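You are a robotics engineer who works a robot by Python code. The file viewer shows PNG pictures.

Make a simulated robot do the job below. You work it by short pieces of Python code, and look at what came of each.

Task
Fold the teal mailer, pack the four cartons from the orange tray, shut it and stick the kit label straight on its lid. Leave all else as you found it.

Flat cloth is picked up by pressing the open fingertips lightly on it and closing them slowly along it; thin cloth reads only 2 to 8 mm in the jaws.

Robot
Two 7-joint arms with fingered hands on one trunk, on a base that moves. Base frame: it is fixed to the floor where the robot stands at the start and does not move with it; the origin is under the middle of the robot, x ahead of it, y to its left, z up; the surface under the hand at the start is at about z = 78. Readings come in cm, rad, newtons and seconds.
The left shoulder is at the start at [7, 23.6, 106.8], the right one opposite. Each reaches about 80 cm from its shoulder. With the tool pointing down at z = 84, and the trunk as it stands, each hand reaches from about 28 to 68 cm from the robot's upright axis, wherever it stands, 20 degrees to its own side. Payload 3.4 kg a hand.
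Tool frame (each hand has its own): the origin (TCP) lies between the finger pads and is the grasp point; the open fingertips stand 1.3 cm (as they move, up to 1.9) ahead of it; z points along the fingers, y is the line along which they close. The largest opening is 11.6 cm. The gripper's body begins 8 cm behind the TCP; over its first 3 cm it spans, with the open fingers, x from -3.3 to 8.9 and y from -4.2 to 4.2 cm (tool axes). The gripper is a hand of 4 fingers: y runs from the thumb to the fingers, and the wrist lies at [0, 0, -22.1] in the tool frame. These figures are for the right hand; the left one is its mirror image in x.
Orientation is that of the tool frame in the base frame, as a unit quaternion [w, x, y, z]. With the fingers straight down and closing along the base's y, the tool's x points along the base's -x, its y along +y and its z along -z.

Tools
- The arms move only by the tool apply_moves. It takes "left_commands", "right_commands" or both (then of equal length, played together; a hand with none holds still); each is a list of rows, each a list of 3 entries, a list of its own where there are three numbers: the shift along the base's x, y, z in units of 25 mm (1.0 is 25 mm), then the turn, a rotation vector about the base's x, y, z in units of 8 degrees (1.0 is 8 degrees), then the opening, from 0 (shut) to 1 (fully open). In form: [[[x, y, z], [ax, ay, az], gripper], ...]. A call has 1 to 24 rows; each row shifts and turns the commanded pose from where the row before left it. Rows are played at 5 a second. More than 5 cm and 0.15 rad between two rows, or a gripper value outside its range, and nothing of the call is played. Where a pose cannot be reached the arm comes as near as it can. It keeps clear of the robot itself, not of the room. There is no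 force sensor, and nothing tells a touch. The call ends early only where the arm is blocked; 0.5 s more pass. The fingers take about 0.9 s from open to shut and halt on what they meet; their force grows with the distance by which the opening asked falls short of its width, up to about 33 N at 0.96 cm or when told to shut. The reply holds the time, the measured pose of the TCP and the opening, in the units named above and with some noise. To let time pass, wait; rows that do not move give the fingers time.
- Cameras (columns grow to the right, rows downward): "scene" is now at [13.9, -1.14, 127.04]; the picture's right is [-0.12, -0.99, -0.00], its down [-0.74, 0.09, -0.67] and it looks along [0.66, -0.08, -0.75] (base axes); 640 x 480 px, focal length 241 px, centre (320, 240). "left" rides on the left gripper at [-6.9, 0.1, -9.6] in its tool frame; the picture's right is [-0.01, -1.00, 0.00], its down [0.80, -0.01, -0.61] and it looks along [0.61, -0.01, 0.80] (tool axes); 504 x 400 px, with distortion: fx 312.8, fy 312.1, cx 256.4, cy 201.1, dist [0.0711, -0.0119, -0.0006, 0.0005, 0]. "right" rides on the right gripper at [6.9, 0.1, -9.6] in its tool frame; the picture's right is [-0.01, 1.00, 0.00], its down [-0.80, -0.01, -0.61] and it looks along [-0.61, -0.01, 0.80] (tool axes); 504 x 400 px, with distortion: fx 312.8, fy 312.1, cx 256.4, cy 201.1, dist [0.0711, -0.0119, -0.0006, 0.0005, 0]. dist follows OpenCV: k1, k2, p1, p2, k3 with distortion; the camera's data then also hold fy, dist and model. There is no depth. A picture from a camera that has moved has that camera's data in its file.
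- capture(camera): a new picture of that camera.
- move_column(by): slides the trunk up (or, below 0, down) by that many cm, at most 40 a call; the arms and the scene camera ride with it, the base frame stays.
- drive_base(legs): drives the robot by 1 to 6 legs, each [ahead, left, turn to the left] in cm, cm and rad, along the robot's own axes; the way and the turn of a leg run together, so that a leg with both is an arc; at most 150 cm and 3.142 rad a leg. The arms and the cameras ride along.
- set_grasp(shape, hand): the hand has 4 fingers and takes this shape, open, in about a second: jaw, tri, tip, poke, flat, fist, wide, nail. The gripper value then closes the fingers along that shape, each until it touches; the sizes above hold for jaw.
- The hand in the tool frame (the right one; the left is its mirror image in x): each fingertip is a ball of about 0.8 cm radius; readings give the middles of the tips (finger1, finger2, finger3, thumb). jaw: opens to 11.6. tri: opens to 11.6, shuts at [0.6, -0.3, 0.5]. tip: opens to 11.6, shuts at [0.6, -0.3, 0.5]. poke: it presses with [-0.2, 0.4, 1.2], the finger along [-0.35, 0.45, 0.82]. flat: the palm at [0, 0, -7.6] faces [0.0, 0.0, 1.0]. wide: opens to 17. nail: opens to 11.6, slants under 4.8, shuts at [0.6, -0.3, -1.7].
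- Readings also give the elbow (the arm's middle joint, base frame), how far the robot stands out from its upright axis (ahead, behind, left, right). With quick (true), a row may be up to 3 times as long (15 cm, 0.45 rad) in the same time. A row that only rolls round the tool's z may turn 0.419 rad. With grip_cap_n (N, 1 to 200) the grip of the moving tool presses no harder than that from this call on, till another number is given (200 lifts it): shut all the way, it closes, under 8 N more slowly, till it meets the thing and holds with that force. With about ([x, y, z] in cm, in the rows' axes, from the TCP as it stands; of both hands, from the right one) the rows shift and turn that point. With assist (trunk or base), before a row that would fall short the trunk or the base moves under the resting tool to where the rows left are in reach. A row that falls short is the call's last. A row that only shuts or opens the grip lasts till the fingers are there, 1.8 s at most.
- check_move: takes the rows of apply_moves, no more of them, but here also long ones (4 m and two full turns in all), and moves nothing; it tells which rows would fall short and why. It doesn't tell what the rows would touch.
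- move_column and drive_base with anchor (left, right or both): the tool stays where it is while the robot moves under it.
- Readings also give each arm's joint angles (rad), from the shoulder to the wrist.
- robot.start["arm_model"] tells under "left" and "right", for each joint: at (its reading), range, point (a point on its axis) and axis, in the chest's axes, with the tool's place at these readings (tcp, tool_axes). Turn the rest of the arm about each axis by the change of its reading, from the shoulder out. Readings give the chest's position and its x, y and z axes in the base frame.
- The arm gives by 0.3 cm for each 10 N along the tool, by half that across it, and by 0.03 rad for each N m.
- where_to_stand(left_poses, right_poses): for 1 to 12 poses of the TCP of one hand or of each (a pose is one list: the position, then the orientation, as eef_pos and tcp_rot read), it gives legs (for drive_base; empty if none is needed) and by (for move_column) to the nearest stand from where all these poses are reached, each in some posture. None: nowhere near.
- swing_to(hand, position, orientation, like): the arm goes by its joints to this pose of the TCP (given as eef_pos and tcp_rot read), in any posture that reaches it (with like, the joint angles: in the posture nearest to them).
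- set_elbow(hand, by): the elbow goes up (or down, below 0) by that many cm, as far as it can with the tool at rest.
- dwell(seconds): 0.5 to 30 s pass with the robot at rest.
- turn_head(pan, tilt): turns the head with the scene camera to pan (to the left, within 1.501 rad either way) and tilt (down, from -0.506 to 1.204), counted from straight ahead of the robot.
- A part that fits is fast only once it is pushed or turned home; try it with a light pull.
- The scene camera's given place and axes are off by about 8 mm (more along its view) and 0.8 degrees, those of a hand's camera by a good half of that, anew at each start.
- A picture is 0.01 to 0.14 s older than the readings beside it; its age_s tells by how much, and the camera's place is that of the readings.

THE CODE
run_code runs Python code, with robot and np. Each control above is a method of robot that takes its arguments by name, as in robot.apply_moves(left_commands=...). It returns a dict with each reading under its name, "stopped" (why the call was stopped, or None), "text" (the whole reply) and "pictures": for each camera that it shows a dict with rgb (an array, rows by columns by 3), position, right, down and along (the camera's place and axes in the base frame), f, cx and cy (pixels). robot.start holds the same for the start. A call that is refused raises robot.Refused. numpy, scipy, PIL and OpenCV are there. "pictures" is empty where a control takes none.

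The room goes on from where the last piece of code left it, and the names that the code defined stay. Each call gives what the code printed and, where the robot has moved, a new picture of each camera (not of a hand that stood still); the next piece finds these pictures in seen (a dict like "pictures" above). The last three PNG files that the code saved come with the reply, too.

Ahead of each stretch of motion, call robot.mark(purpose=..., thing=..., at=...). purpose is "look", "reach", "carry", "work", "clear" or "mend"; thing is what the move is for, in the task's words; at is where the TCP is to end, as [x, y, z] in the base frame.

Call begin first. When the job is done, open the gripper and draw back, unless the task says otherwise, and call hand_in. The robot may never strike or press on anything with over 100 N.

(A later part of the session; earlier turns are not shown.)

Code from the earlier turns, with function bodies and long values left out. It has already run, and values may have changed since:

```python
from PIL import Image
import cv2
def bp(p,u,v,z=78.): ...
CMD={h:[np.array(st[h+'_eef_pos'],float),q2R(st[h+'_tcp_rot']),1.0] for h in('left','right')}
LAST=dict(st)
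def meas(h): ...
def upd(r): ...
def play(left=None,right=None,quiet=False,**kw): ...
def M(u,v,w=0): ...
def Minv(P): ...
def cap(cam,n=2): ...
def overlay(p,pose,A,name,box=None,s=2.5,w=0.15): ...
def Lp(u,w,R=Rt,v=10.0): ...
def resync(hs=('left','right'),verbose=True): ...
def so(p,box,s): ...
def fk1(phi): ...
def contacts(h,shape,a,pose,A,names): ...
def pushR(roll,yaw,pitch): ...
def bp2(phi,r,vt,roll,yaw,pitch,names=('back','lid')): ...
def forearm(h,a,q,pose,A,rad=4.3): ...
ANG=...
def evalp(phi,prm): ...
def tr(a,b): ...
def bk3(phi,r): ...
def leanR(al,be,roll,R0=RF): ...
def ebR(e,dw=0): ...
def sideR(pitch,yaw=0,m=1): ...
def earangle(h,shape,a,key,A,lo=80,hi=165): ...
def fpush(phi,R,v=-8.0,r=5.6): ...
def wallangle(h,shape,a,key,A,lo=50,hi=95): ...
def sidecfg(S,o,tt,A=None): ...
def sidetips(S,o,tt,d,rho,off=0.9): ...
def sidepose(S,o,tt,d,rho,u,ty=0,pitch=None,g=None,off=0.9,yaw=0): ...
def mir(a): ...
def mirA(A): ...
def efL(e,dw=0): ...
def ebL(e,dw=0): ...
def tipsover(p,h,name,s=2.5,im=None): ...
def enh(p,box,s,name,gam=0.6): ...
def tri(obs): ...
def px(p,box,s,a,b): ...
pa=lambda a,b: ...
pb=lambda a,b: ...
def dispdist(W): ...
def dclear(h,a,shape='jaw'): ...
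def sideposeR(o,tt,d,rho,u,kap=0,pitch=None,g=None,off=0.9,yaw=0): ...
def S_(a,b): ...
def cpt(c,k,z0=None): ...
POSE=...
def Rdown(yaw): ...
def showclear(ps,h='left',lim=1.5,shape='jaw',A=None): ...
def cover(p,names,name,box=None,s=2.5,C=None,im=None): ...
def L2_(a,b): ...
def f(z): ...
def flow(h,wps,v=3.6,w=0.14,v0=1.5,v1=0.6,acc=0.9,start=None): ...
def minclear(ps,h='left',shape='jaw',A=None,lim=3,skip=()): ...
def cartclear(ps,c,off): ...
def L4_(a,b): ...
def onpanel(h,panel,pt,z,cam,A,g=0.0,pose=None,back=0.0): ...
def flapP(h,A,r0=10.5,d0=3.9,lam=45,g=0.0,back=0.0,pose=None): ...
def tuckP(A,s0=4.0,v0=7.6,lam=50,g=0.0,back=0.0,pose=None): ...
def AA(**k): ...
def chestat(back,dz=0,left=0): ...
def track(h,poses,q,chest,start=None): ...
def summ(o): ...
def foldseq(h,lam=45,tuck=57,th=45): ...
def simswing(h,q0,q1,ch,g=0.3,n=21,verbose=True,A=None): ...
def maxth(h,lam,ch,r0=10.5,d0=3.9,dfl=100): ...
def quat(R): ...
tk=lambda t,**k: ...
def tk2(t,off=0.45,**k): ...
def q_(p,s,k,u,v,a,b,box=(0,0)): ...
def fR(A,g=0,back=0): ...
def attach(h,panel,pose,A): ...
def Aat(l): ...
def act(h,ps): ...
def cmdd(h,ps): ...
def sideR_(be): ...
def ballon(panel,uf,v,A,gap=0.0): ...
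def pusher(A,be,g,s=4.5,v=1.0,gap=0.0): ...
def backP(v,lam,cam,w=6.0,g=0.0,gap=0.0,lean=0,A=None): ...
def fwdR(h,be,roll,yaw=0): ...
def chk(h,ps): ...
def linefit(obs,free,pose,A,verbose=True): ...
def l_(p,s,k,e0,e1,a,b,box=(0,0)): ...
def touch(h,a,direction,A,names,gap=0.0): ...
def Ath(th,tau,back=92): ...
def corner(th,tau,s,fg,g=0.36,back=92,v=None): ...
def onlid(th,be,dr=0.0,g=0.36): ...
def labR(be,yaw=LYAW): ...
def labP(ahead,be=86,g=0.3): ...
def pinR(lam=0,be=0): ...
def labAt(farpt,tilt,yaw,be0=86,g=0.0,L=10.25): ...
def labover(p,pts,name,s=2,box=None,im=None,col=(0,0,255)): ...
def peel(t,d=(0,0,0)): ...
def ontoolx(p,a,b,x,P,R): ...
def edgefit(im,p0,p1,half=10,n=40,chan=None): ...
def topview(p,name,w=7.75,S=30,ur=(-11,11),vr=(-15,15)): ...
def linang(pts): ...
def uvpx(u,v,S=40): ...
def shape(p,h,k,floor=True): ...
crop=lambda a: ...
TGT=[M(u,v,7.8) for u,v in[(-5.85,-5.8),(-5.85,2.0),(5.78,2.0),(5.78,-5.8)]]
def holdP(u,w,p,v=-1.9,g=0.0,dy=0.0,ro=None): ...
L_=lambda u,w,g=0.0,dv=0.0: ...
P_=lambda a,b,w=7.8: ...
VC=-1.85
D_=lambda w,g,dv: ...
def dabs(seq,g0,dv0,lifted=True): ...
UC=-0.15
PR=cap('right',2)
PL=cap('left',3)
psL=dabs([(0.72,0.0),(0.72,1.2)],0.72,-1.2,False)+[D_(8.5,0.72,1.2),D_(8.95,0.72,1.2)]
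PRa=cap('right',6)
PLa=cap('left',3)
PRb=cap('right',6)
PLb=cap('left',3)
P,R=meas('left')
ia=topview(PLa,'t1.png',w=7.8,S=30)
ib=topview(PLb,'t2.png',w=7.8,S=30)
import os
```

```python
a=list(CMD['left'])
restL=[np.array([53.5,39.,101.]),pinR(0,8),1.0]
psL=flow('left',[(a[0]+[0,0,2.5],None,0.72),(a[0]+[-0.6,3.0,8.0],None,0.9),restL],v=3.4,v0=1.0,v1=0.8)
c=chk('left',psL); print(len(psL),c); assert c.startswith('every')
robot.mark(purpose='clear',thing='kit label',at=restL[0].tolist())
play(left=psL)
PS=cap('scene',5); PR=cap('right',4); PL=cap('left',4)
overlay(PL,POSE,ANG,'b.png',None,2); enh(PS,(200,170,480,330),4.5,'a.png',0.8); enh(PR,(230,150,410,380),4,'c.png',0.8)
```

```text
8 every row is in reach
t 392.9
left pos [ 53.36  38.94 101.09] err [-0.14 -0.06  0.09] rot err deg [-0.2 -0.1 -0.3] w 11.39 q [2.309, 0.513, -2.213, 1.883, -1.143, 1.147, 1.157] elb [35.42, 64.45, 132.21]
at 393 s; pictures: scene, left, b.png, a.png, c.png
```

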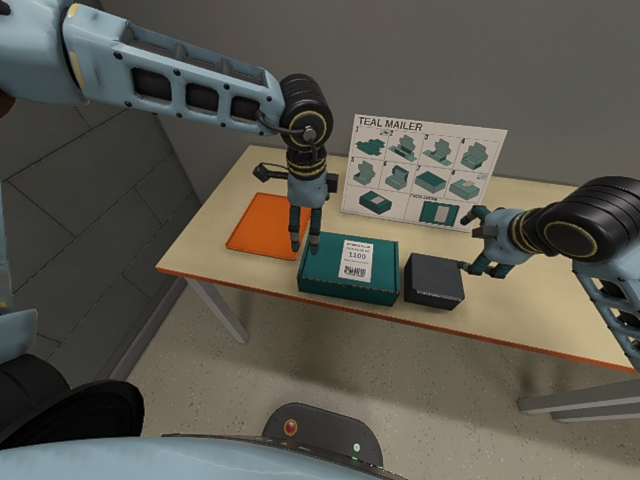

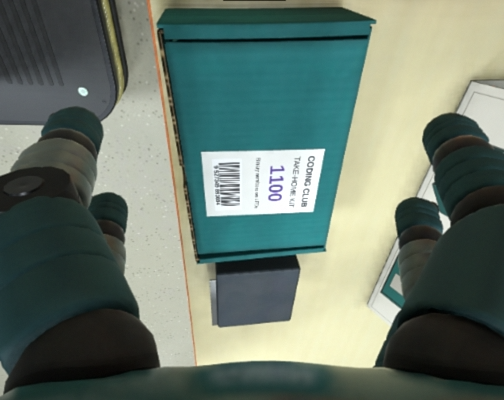

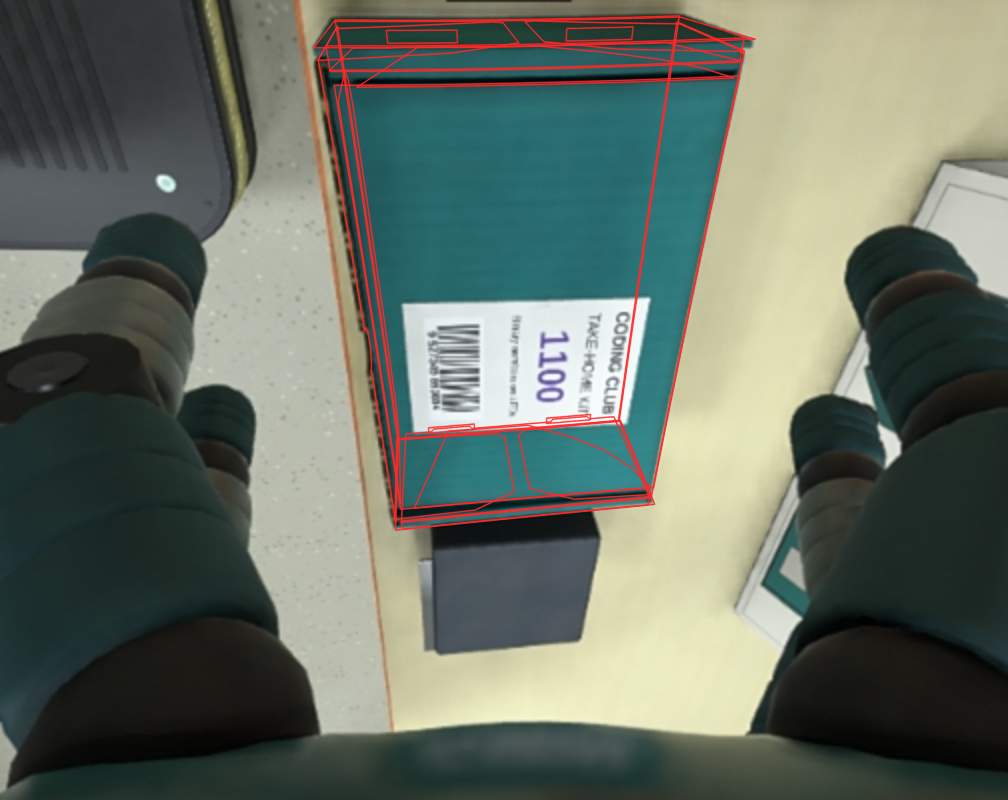

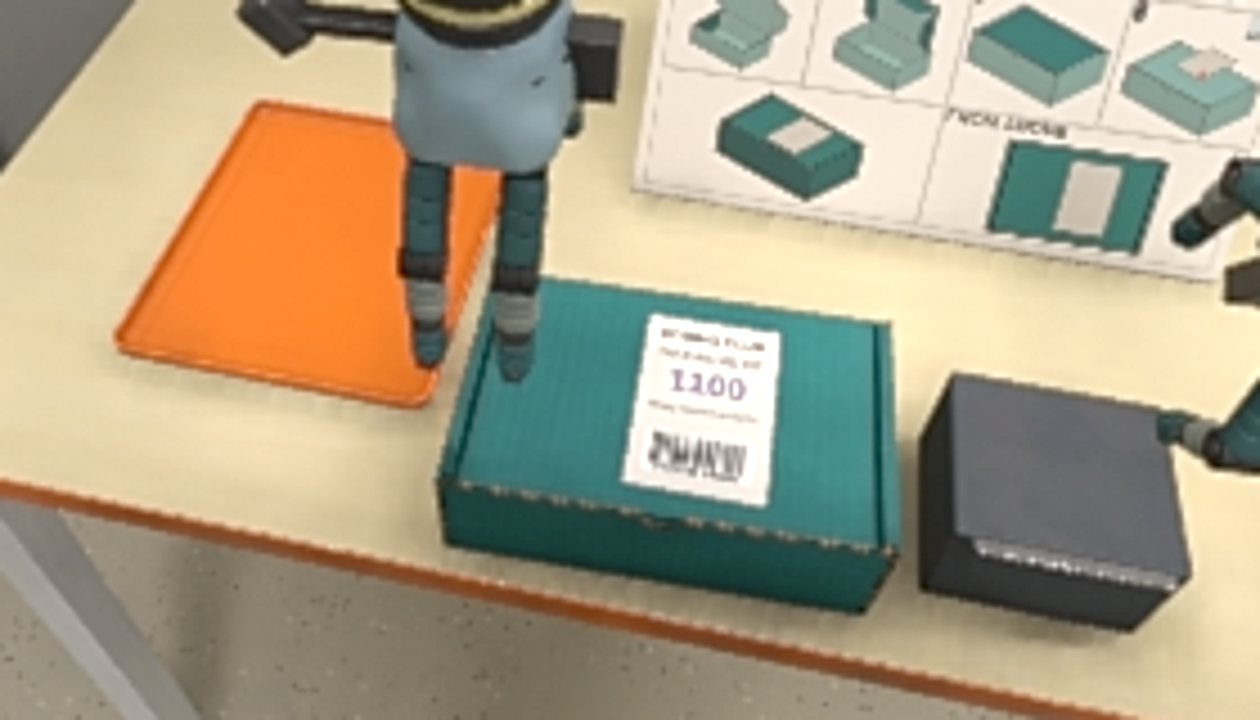

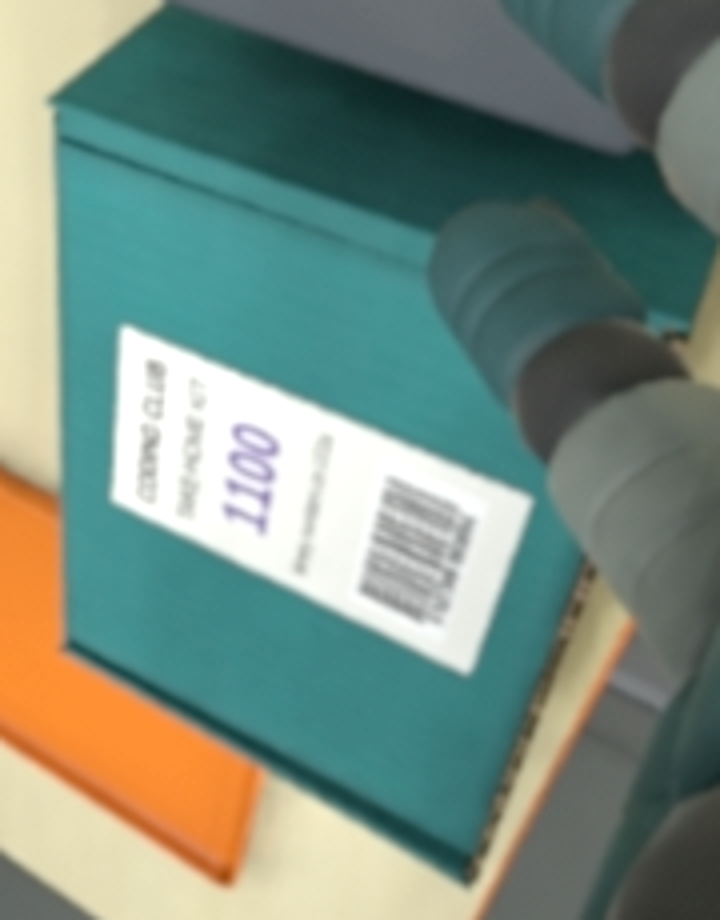

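```python
im=topview(PL,'a.png',w=7.75,S=40)
for nm,a_,b_ in[('lid back',(7.6,9),(7.6,-9)),('label top',(5.6,1.4),(5.6,-5.2)),('label bottom',(-5.95,1.6),(-5.95,-5.0)),('label left',(5,1.95),(-5.3,2.15)),('label right',(5,-5.8),(-5.3,-5.6)),('lid right',(6,-10.8),(-6,-10.8)),('lid left',(6,11),(-6,11))]:
    print(nm,linang(edgefit(im,uvpx(*a_),uvpx(*b_),half=14)))
Bq=(230,150)
for nm,l,r in[('FL',(651,297),(111,498)),('FR',(628,424),(122,324)),('NR',(413,432),(533,497)),('NL',(402,303),(470,676))]:
    X,e=tri([px(PL,(0,0),2,*l),px(PR,Bq,4,*r)]); print(nm,Minv(X).round(2),e)
enh(PL,(140,0,400,280),3.6,'b.png',0.7)
```

```text
lid back (0.28, array([600. , 137.4]))
label top (1.49, array([676. , 222.1]))
label bottom (1.38, array([668. , 681.5]))
label left (92.46, array([515.3, 445.9]))
label right (92.73, array([820.5, 445.9]))
lid right (91.84, array([1037.1,  440. ]))
lid left (90.51, array([154.5, 440. ]))
FL [5.62 1.92 7.81] [[0.4, 0.1], [0.3, 0.1]]
FR [ 5.41 -5.77  7.82] [[-0.1, -0.0], [-0.1, -0.0]]
NR [-6.11 -5.44  7.4 ] [[0.4, -0.0], [0.4, 0.2]]
NL [-5.94  2.25  7.5 ] [[-0.1, 0.0], [-0.0, -0.0]]
at 393 s; pictures: a.png, b.png
```

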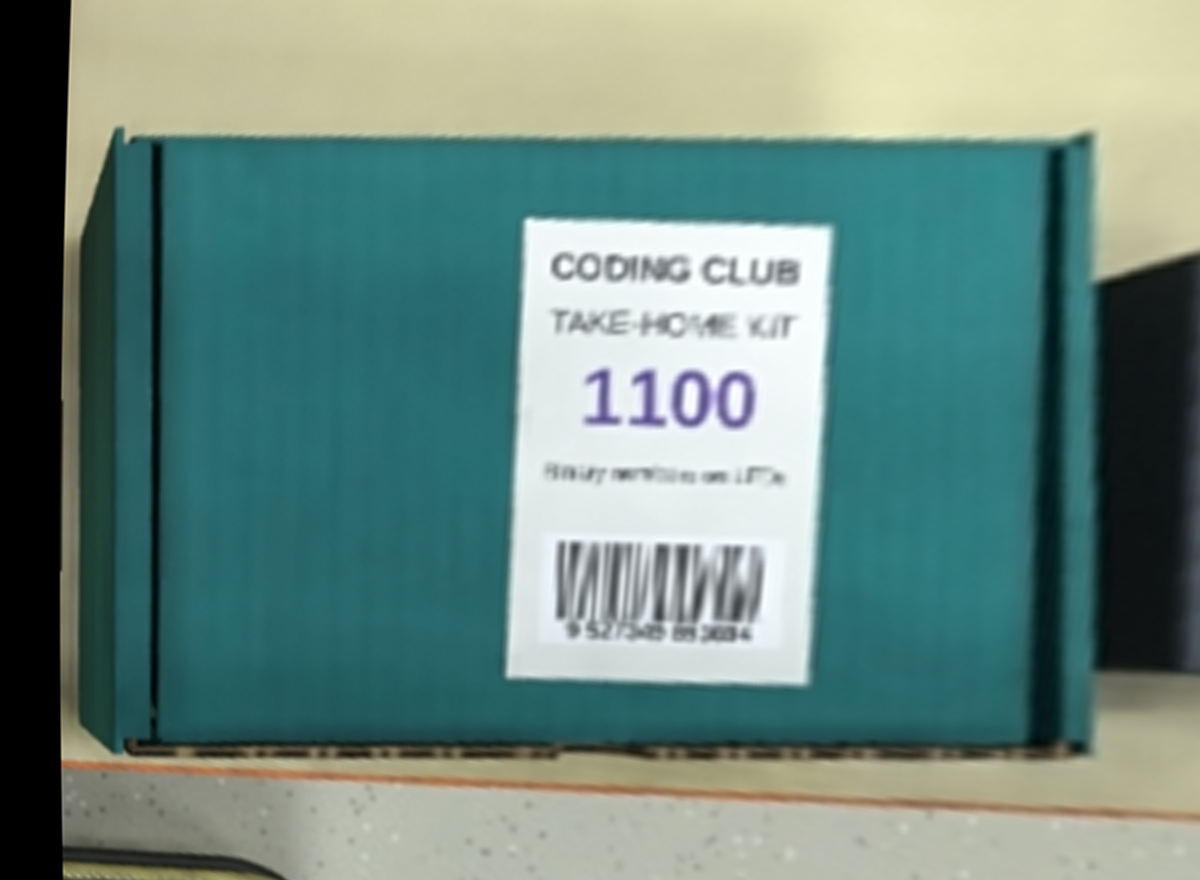

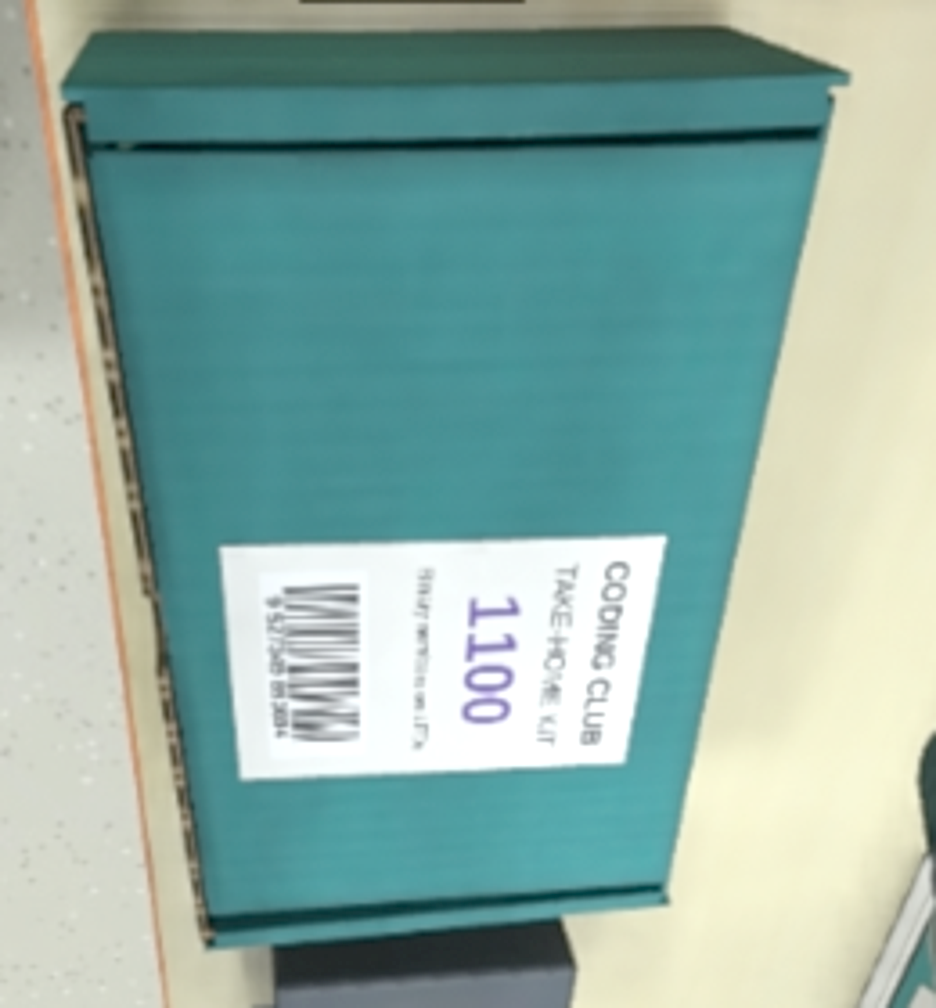

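```python
upd(robot.dwell(seconds=3))
PL2=cap('left',4); PR2=cap('right',4)
for A_,B_,bx in[(PL,PL2,(150,0,385,270)),(PR,PR2,(238,150,400,380))]:
    a=A_['rgb'][bx[1]:bx[3],bx[0]:bx[2]].astype(float).mean(2); b=B_['rgb'][bx[1]:bx[3],bx[0]:bx[2]].astype(float).mean(2)
    print(np.round(cv2.phaseCorrelate(a,b)[0],2),np.percentile(np.abs(a-b),[50,99,100]).round(1))
enh(PR2,(230,150,410,380),4,'c.png',0.8)
```

```text
[ 0.07 -0.  ] [  0.7  22.  109.3]
[0.04 0.19] [ 1.7 11.3 25.7]
at 396 s; pictures: scene, c.png
```

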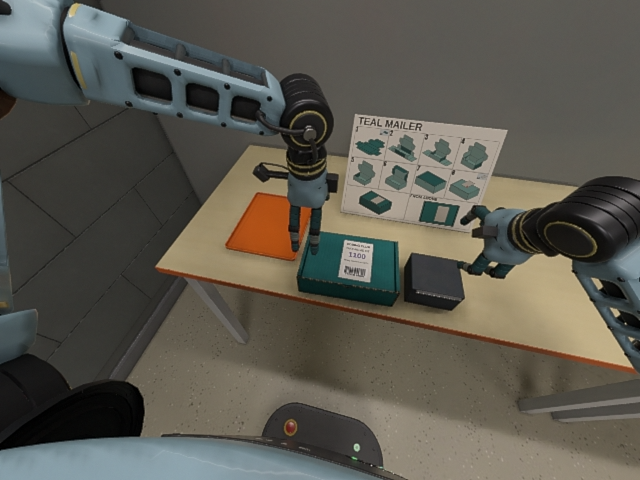

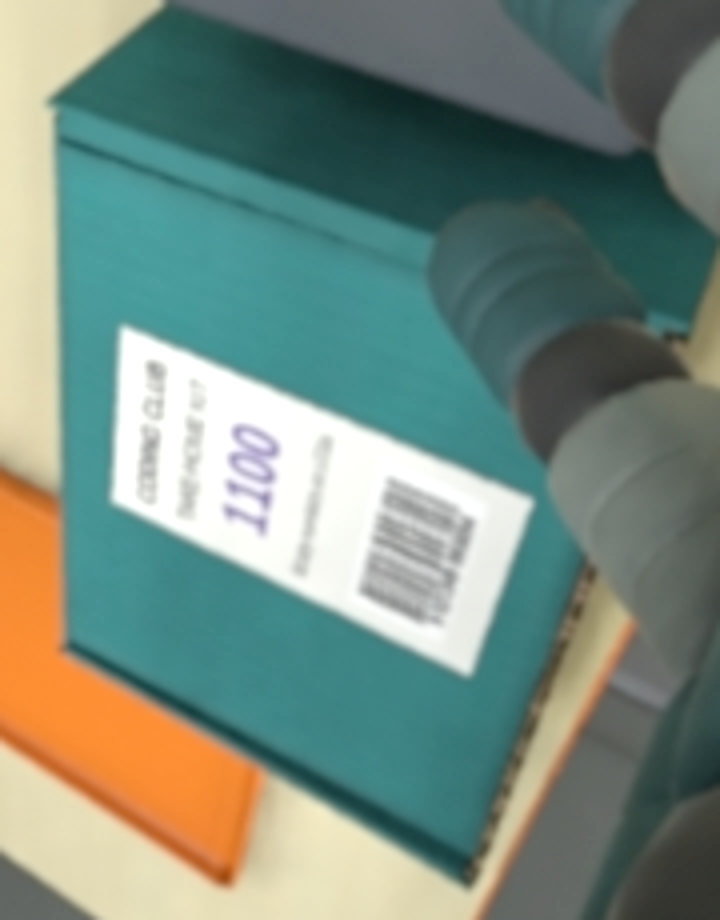

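```python
upd(robot.dwell(seconds=10))
PL3=cap('left',4); PR3=cap('right',4)
def sh(A_,B_,c,r=14):
    a=A_['rgb'].astype(np.float32).mean(2); b=B_['rgb'].astype(np.float32).mean(2)
    p0=np.array([[c]],np.float32); p1,_,_=cv2.calcOpticalFlowPyrLK(a.astype(np.uint8),b.astype(np.uint8),p0,None,winSize=(r+1,r+1),maxLevel=1); return (p1-p0)[0,0].round(2)
for nm,c in[('NR',(362,274)),('NL',(347,318)),('FR',(261,231))]: print('right cam',nm,sh(PR,PR2,c),sh(PR,PR3,c))
for nm,c in[('NR',(207,215)),('NL',(201,152)),('FR',(314,211))]: print('left cam',nm,sh(PL,PL2,c),sh(PL,PL3,c))
enh(PR3,(230,150,410,380),4,'c.png',0.8); enh(PL3,(140,0,400,280),3.6,'b.png',0.7)
```

```text
right cam NR [0.16 0.29] [0.09 0.27]
right cam NL [0.14 0.35] [0.1  0.24]
right cam FR [-0.06  0.16] [0.02 0.27]
left cam NR [-0.04  0.24] [-0.01  0.23]
left cam NL [-0.    0.04] [0.03 0.09]
left cam FR [0.11 0.12] [0.08 0.08]
at 406 s; pictures: scene, c.png, b.png
```

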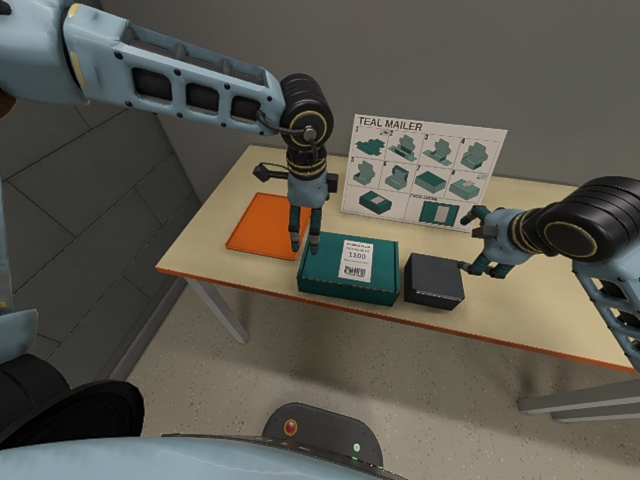

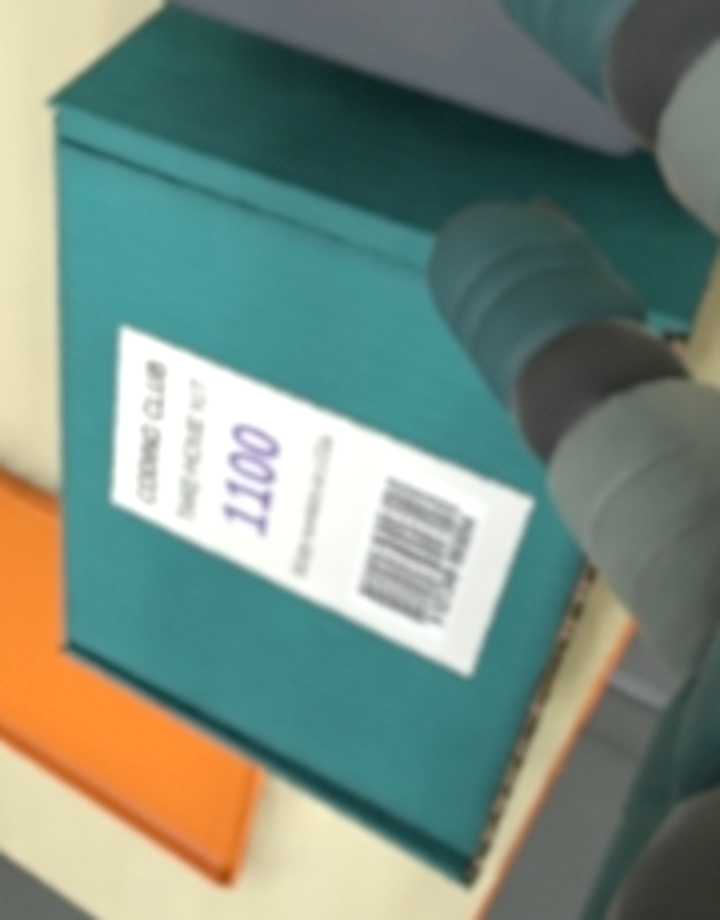

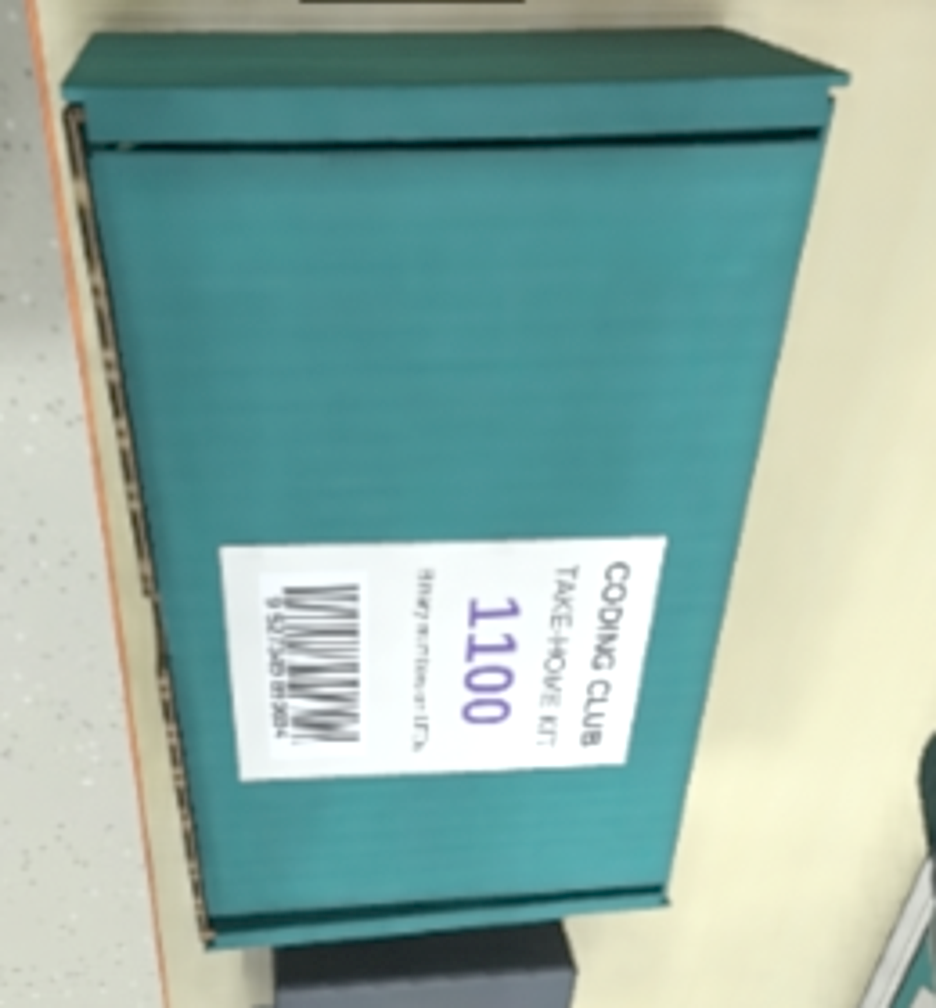

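Request:
hand_in()

```text
Handed in.
```

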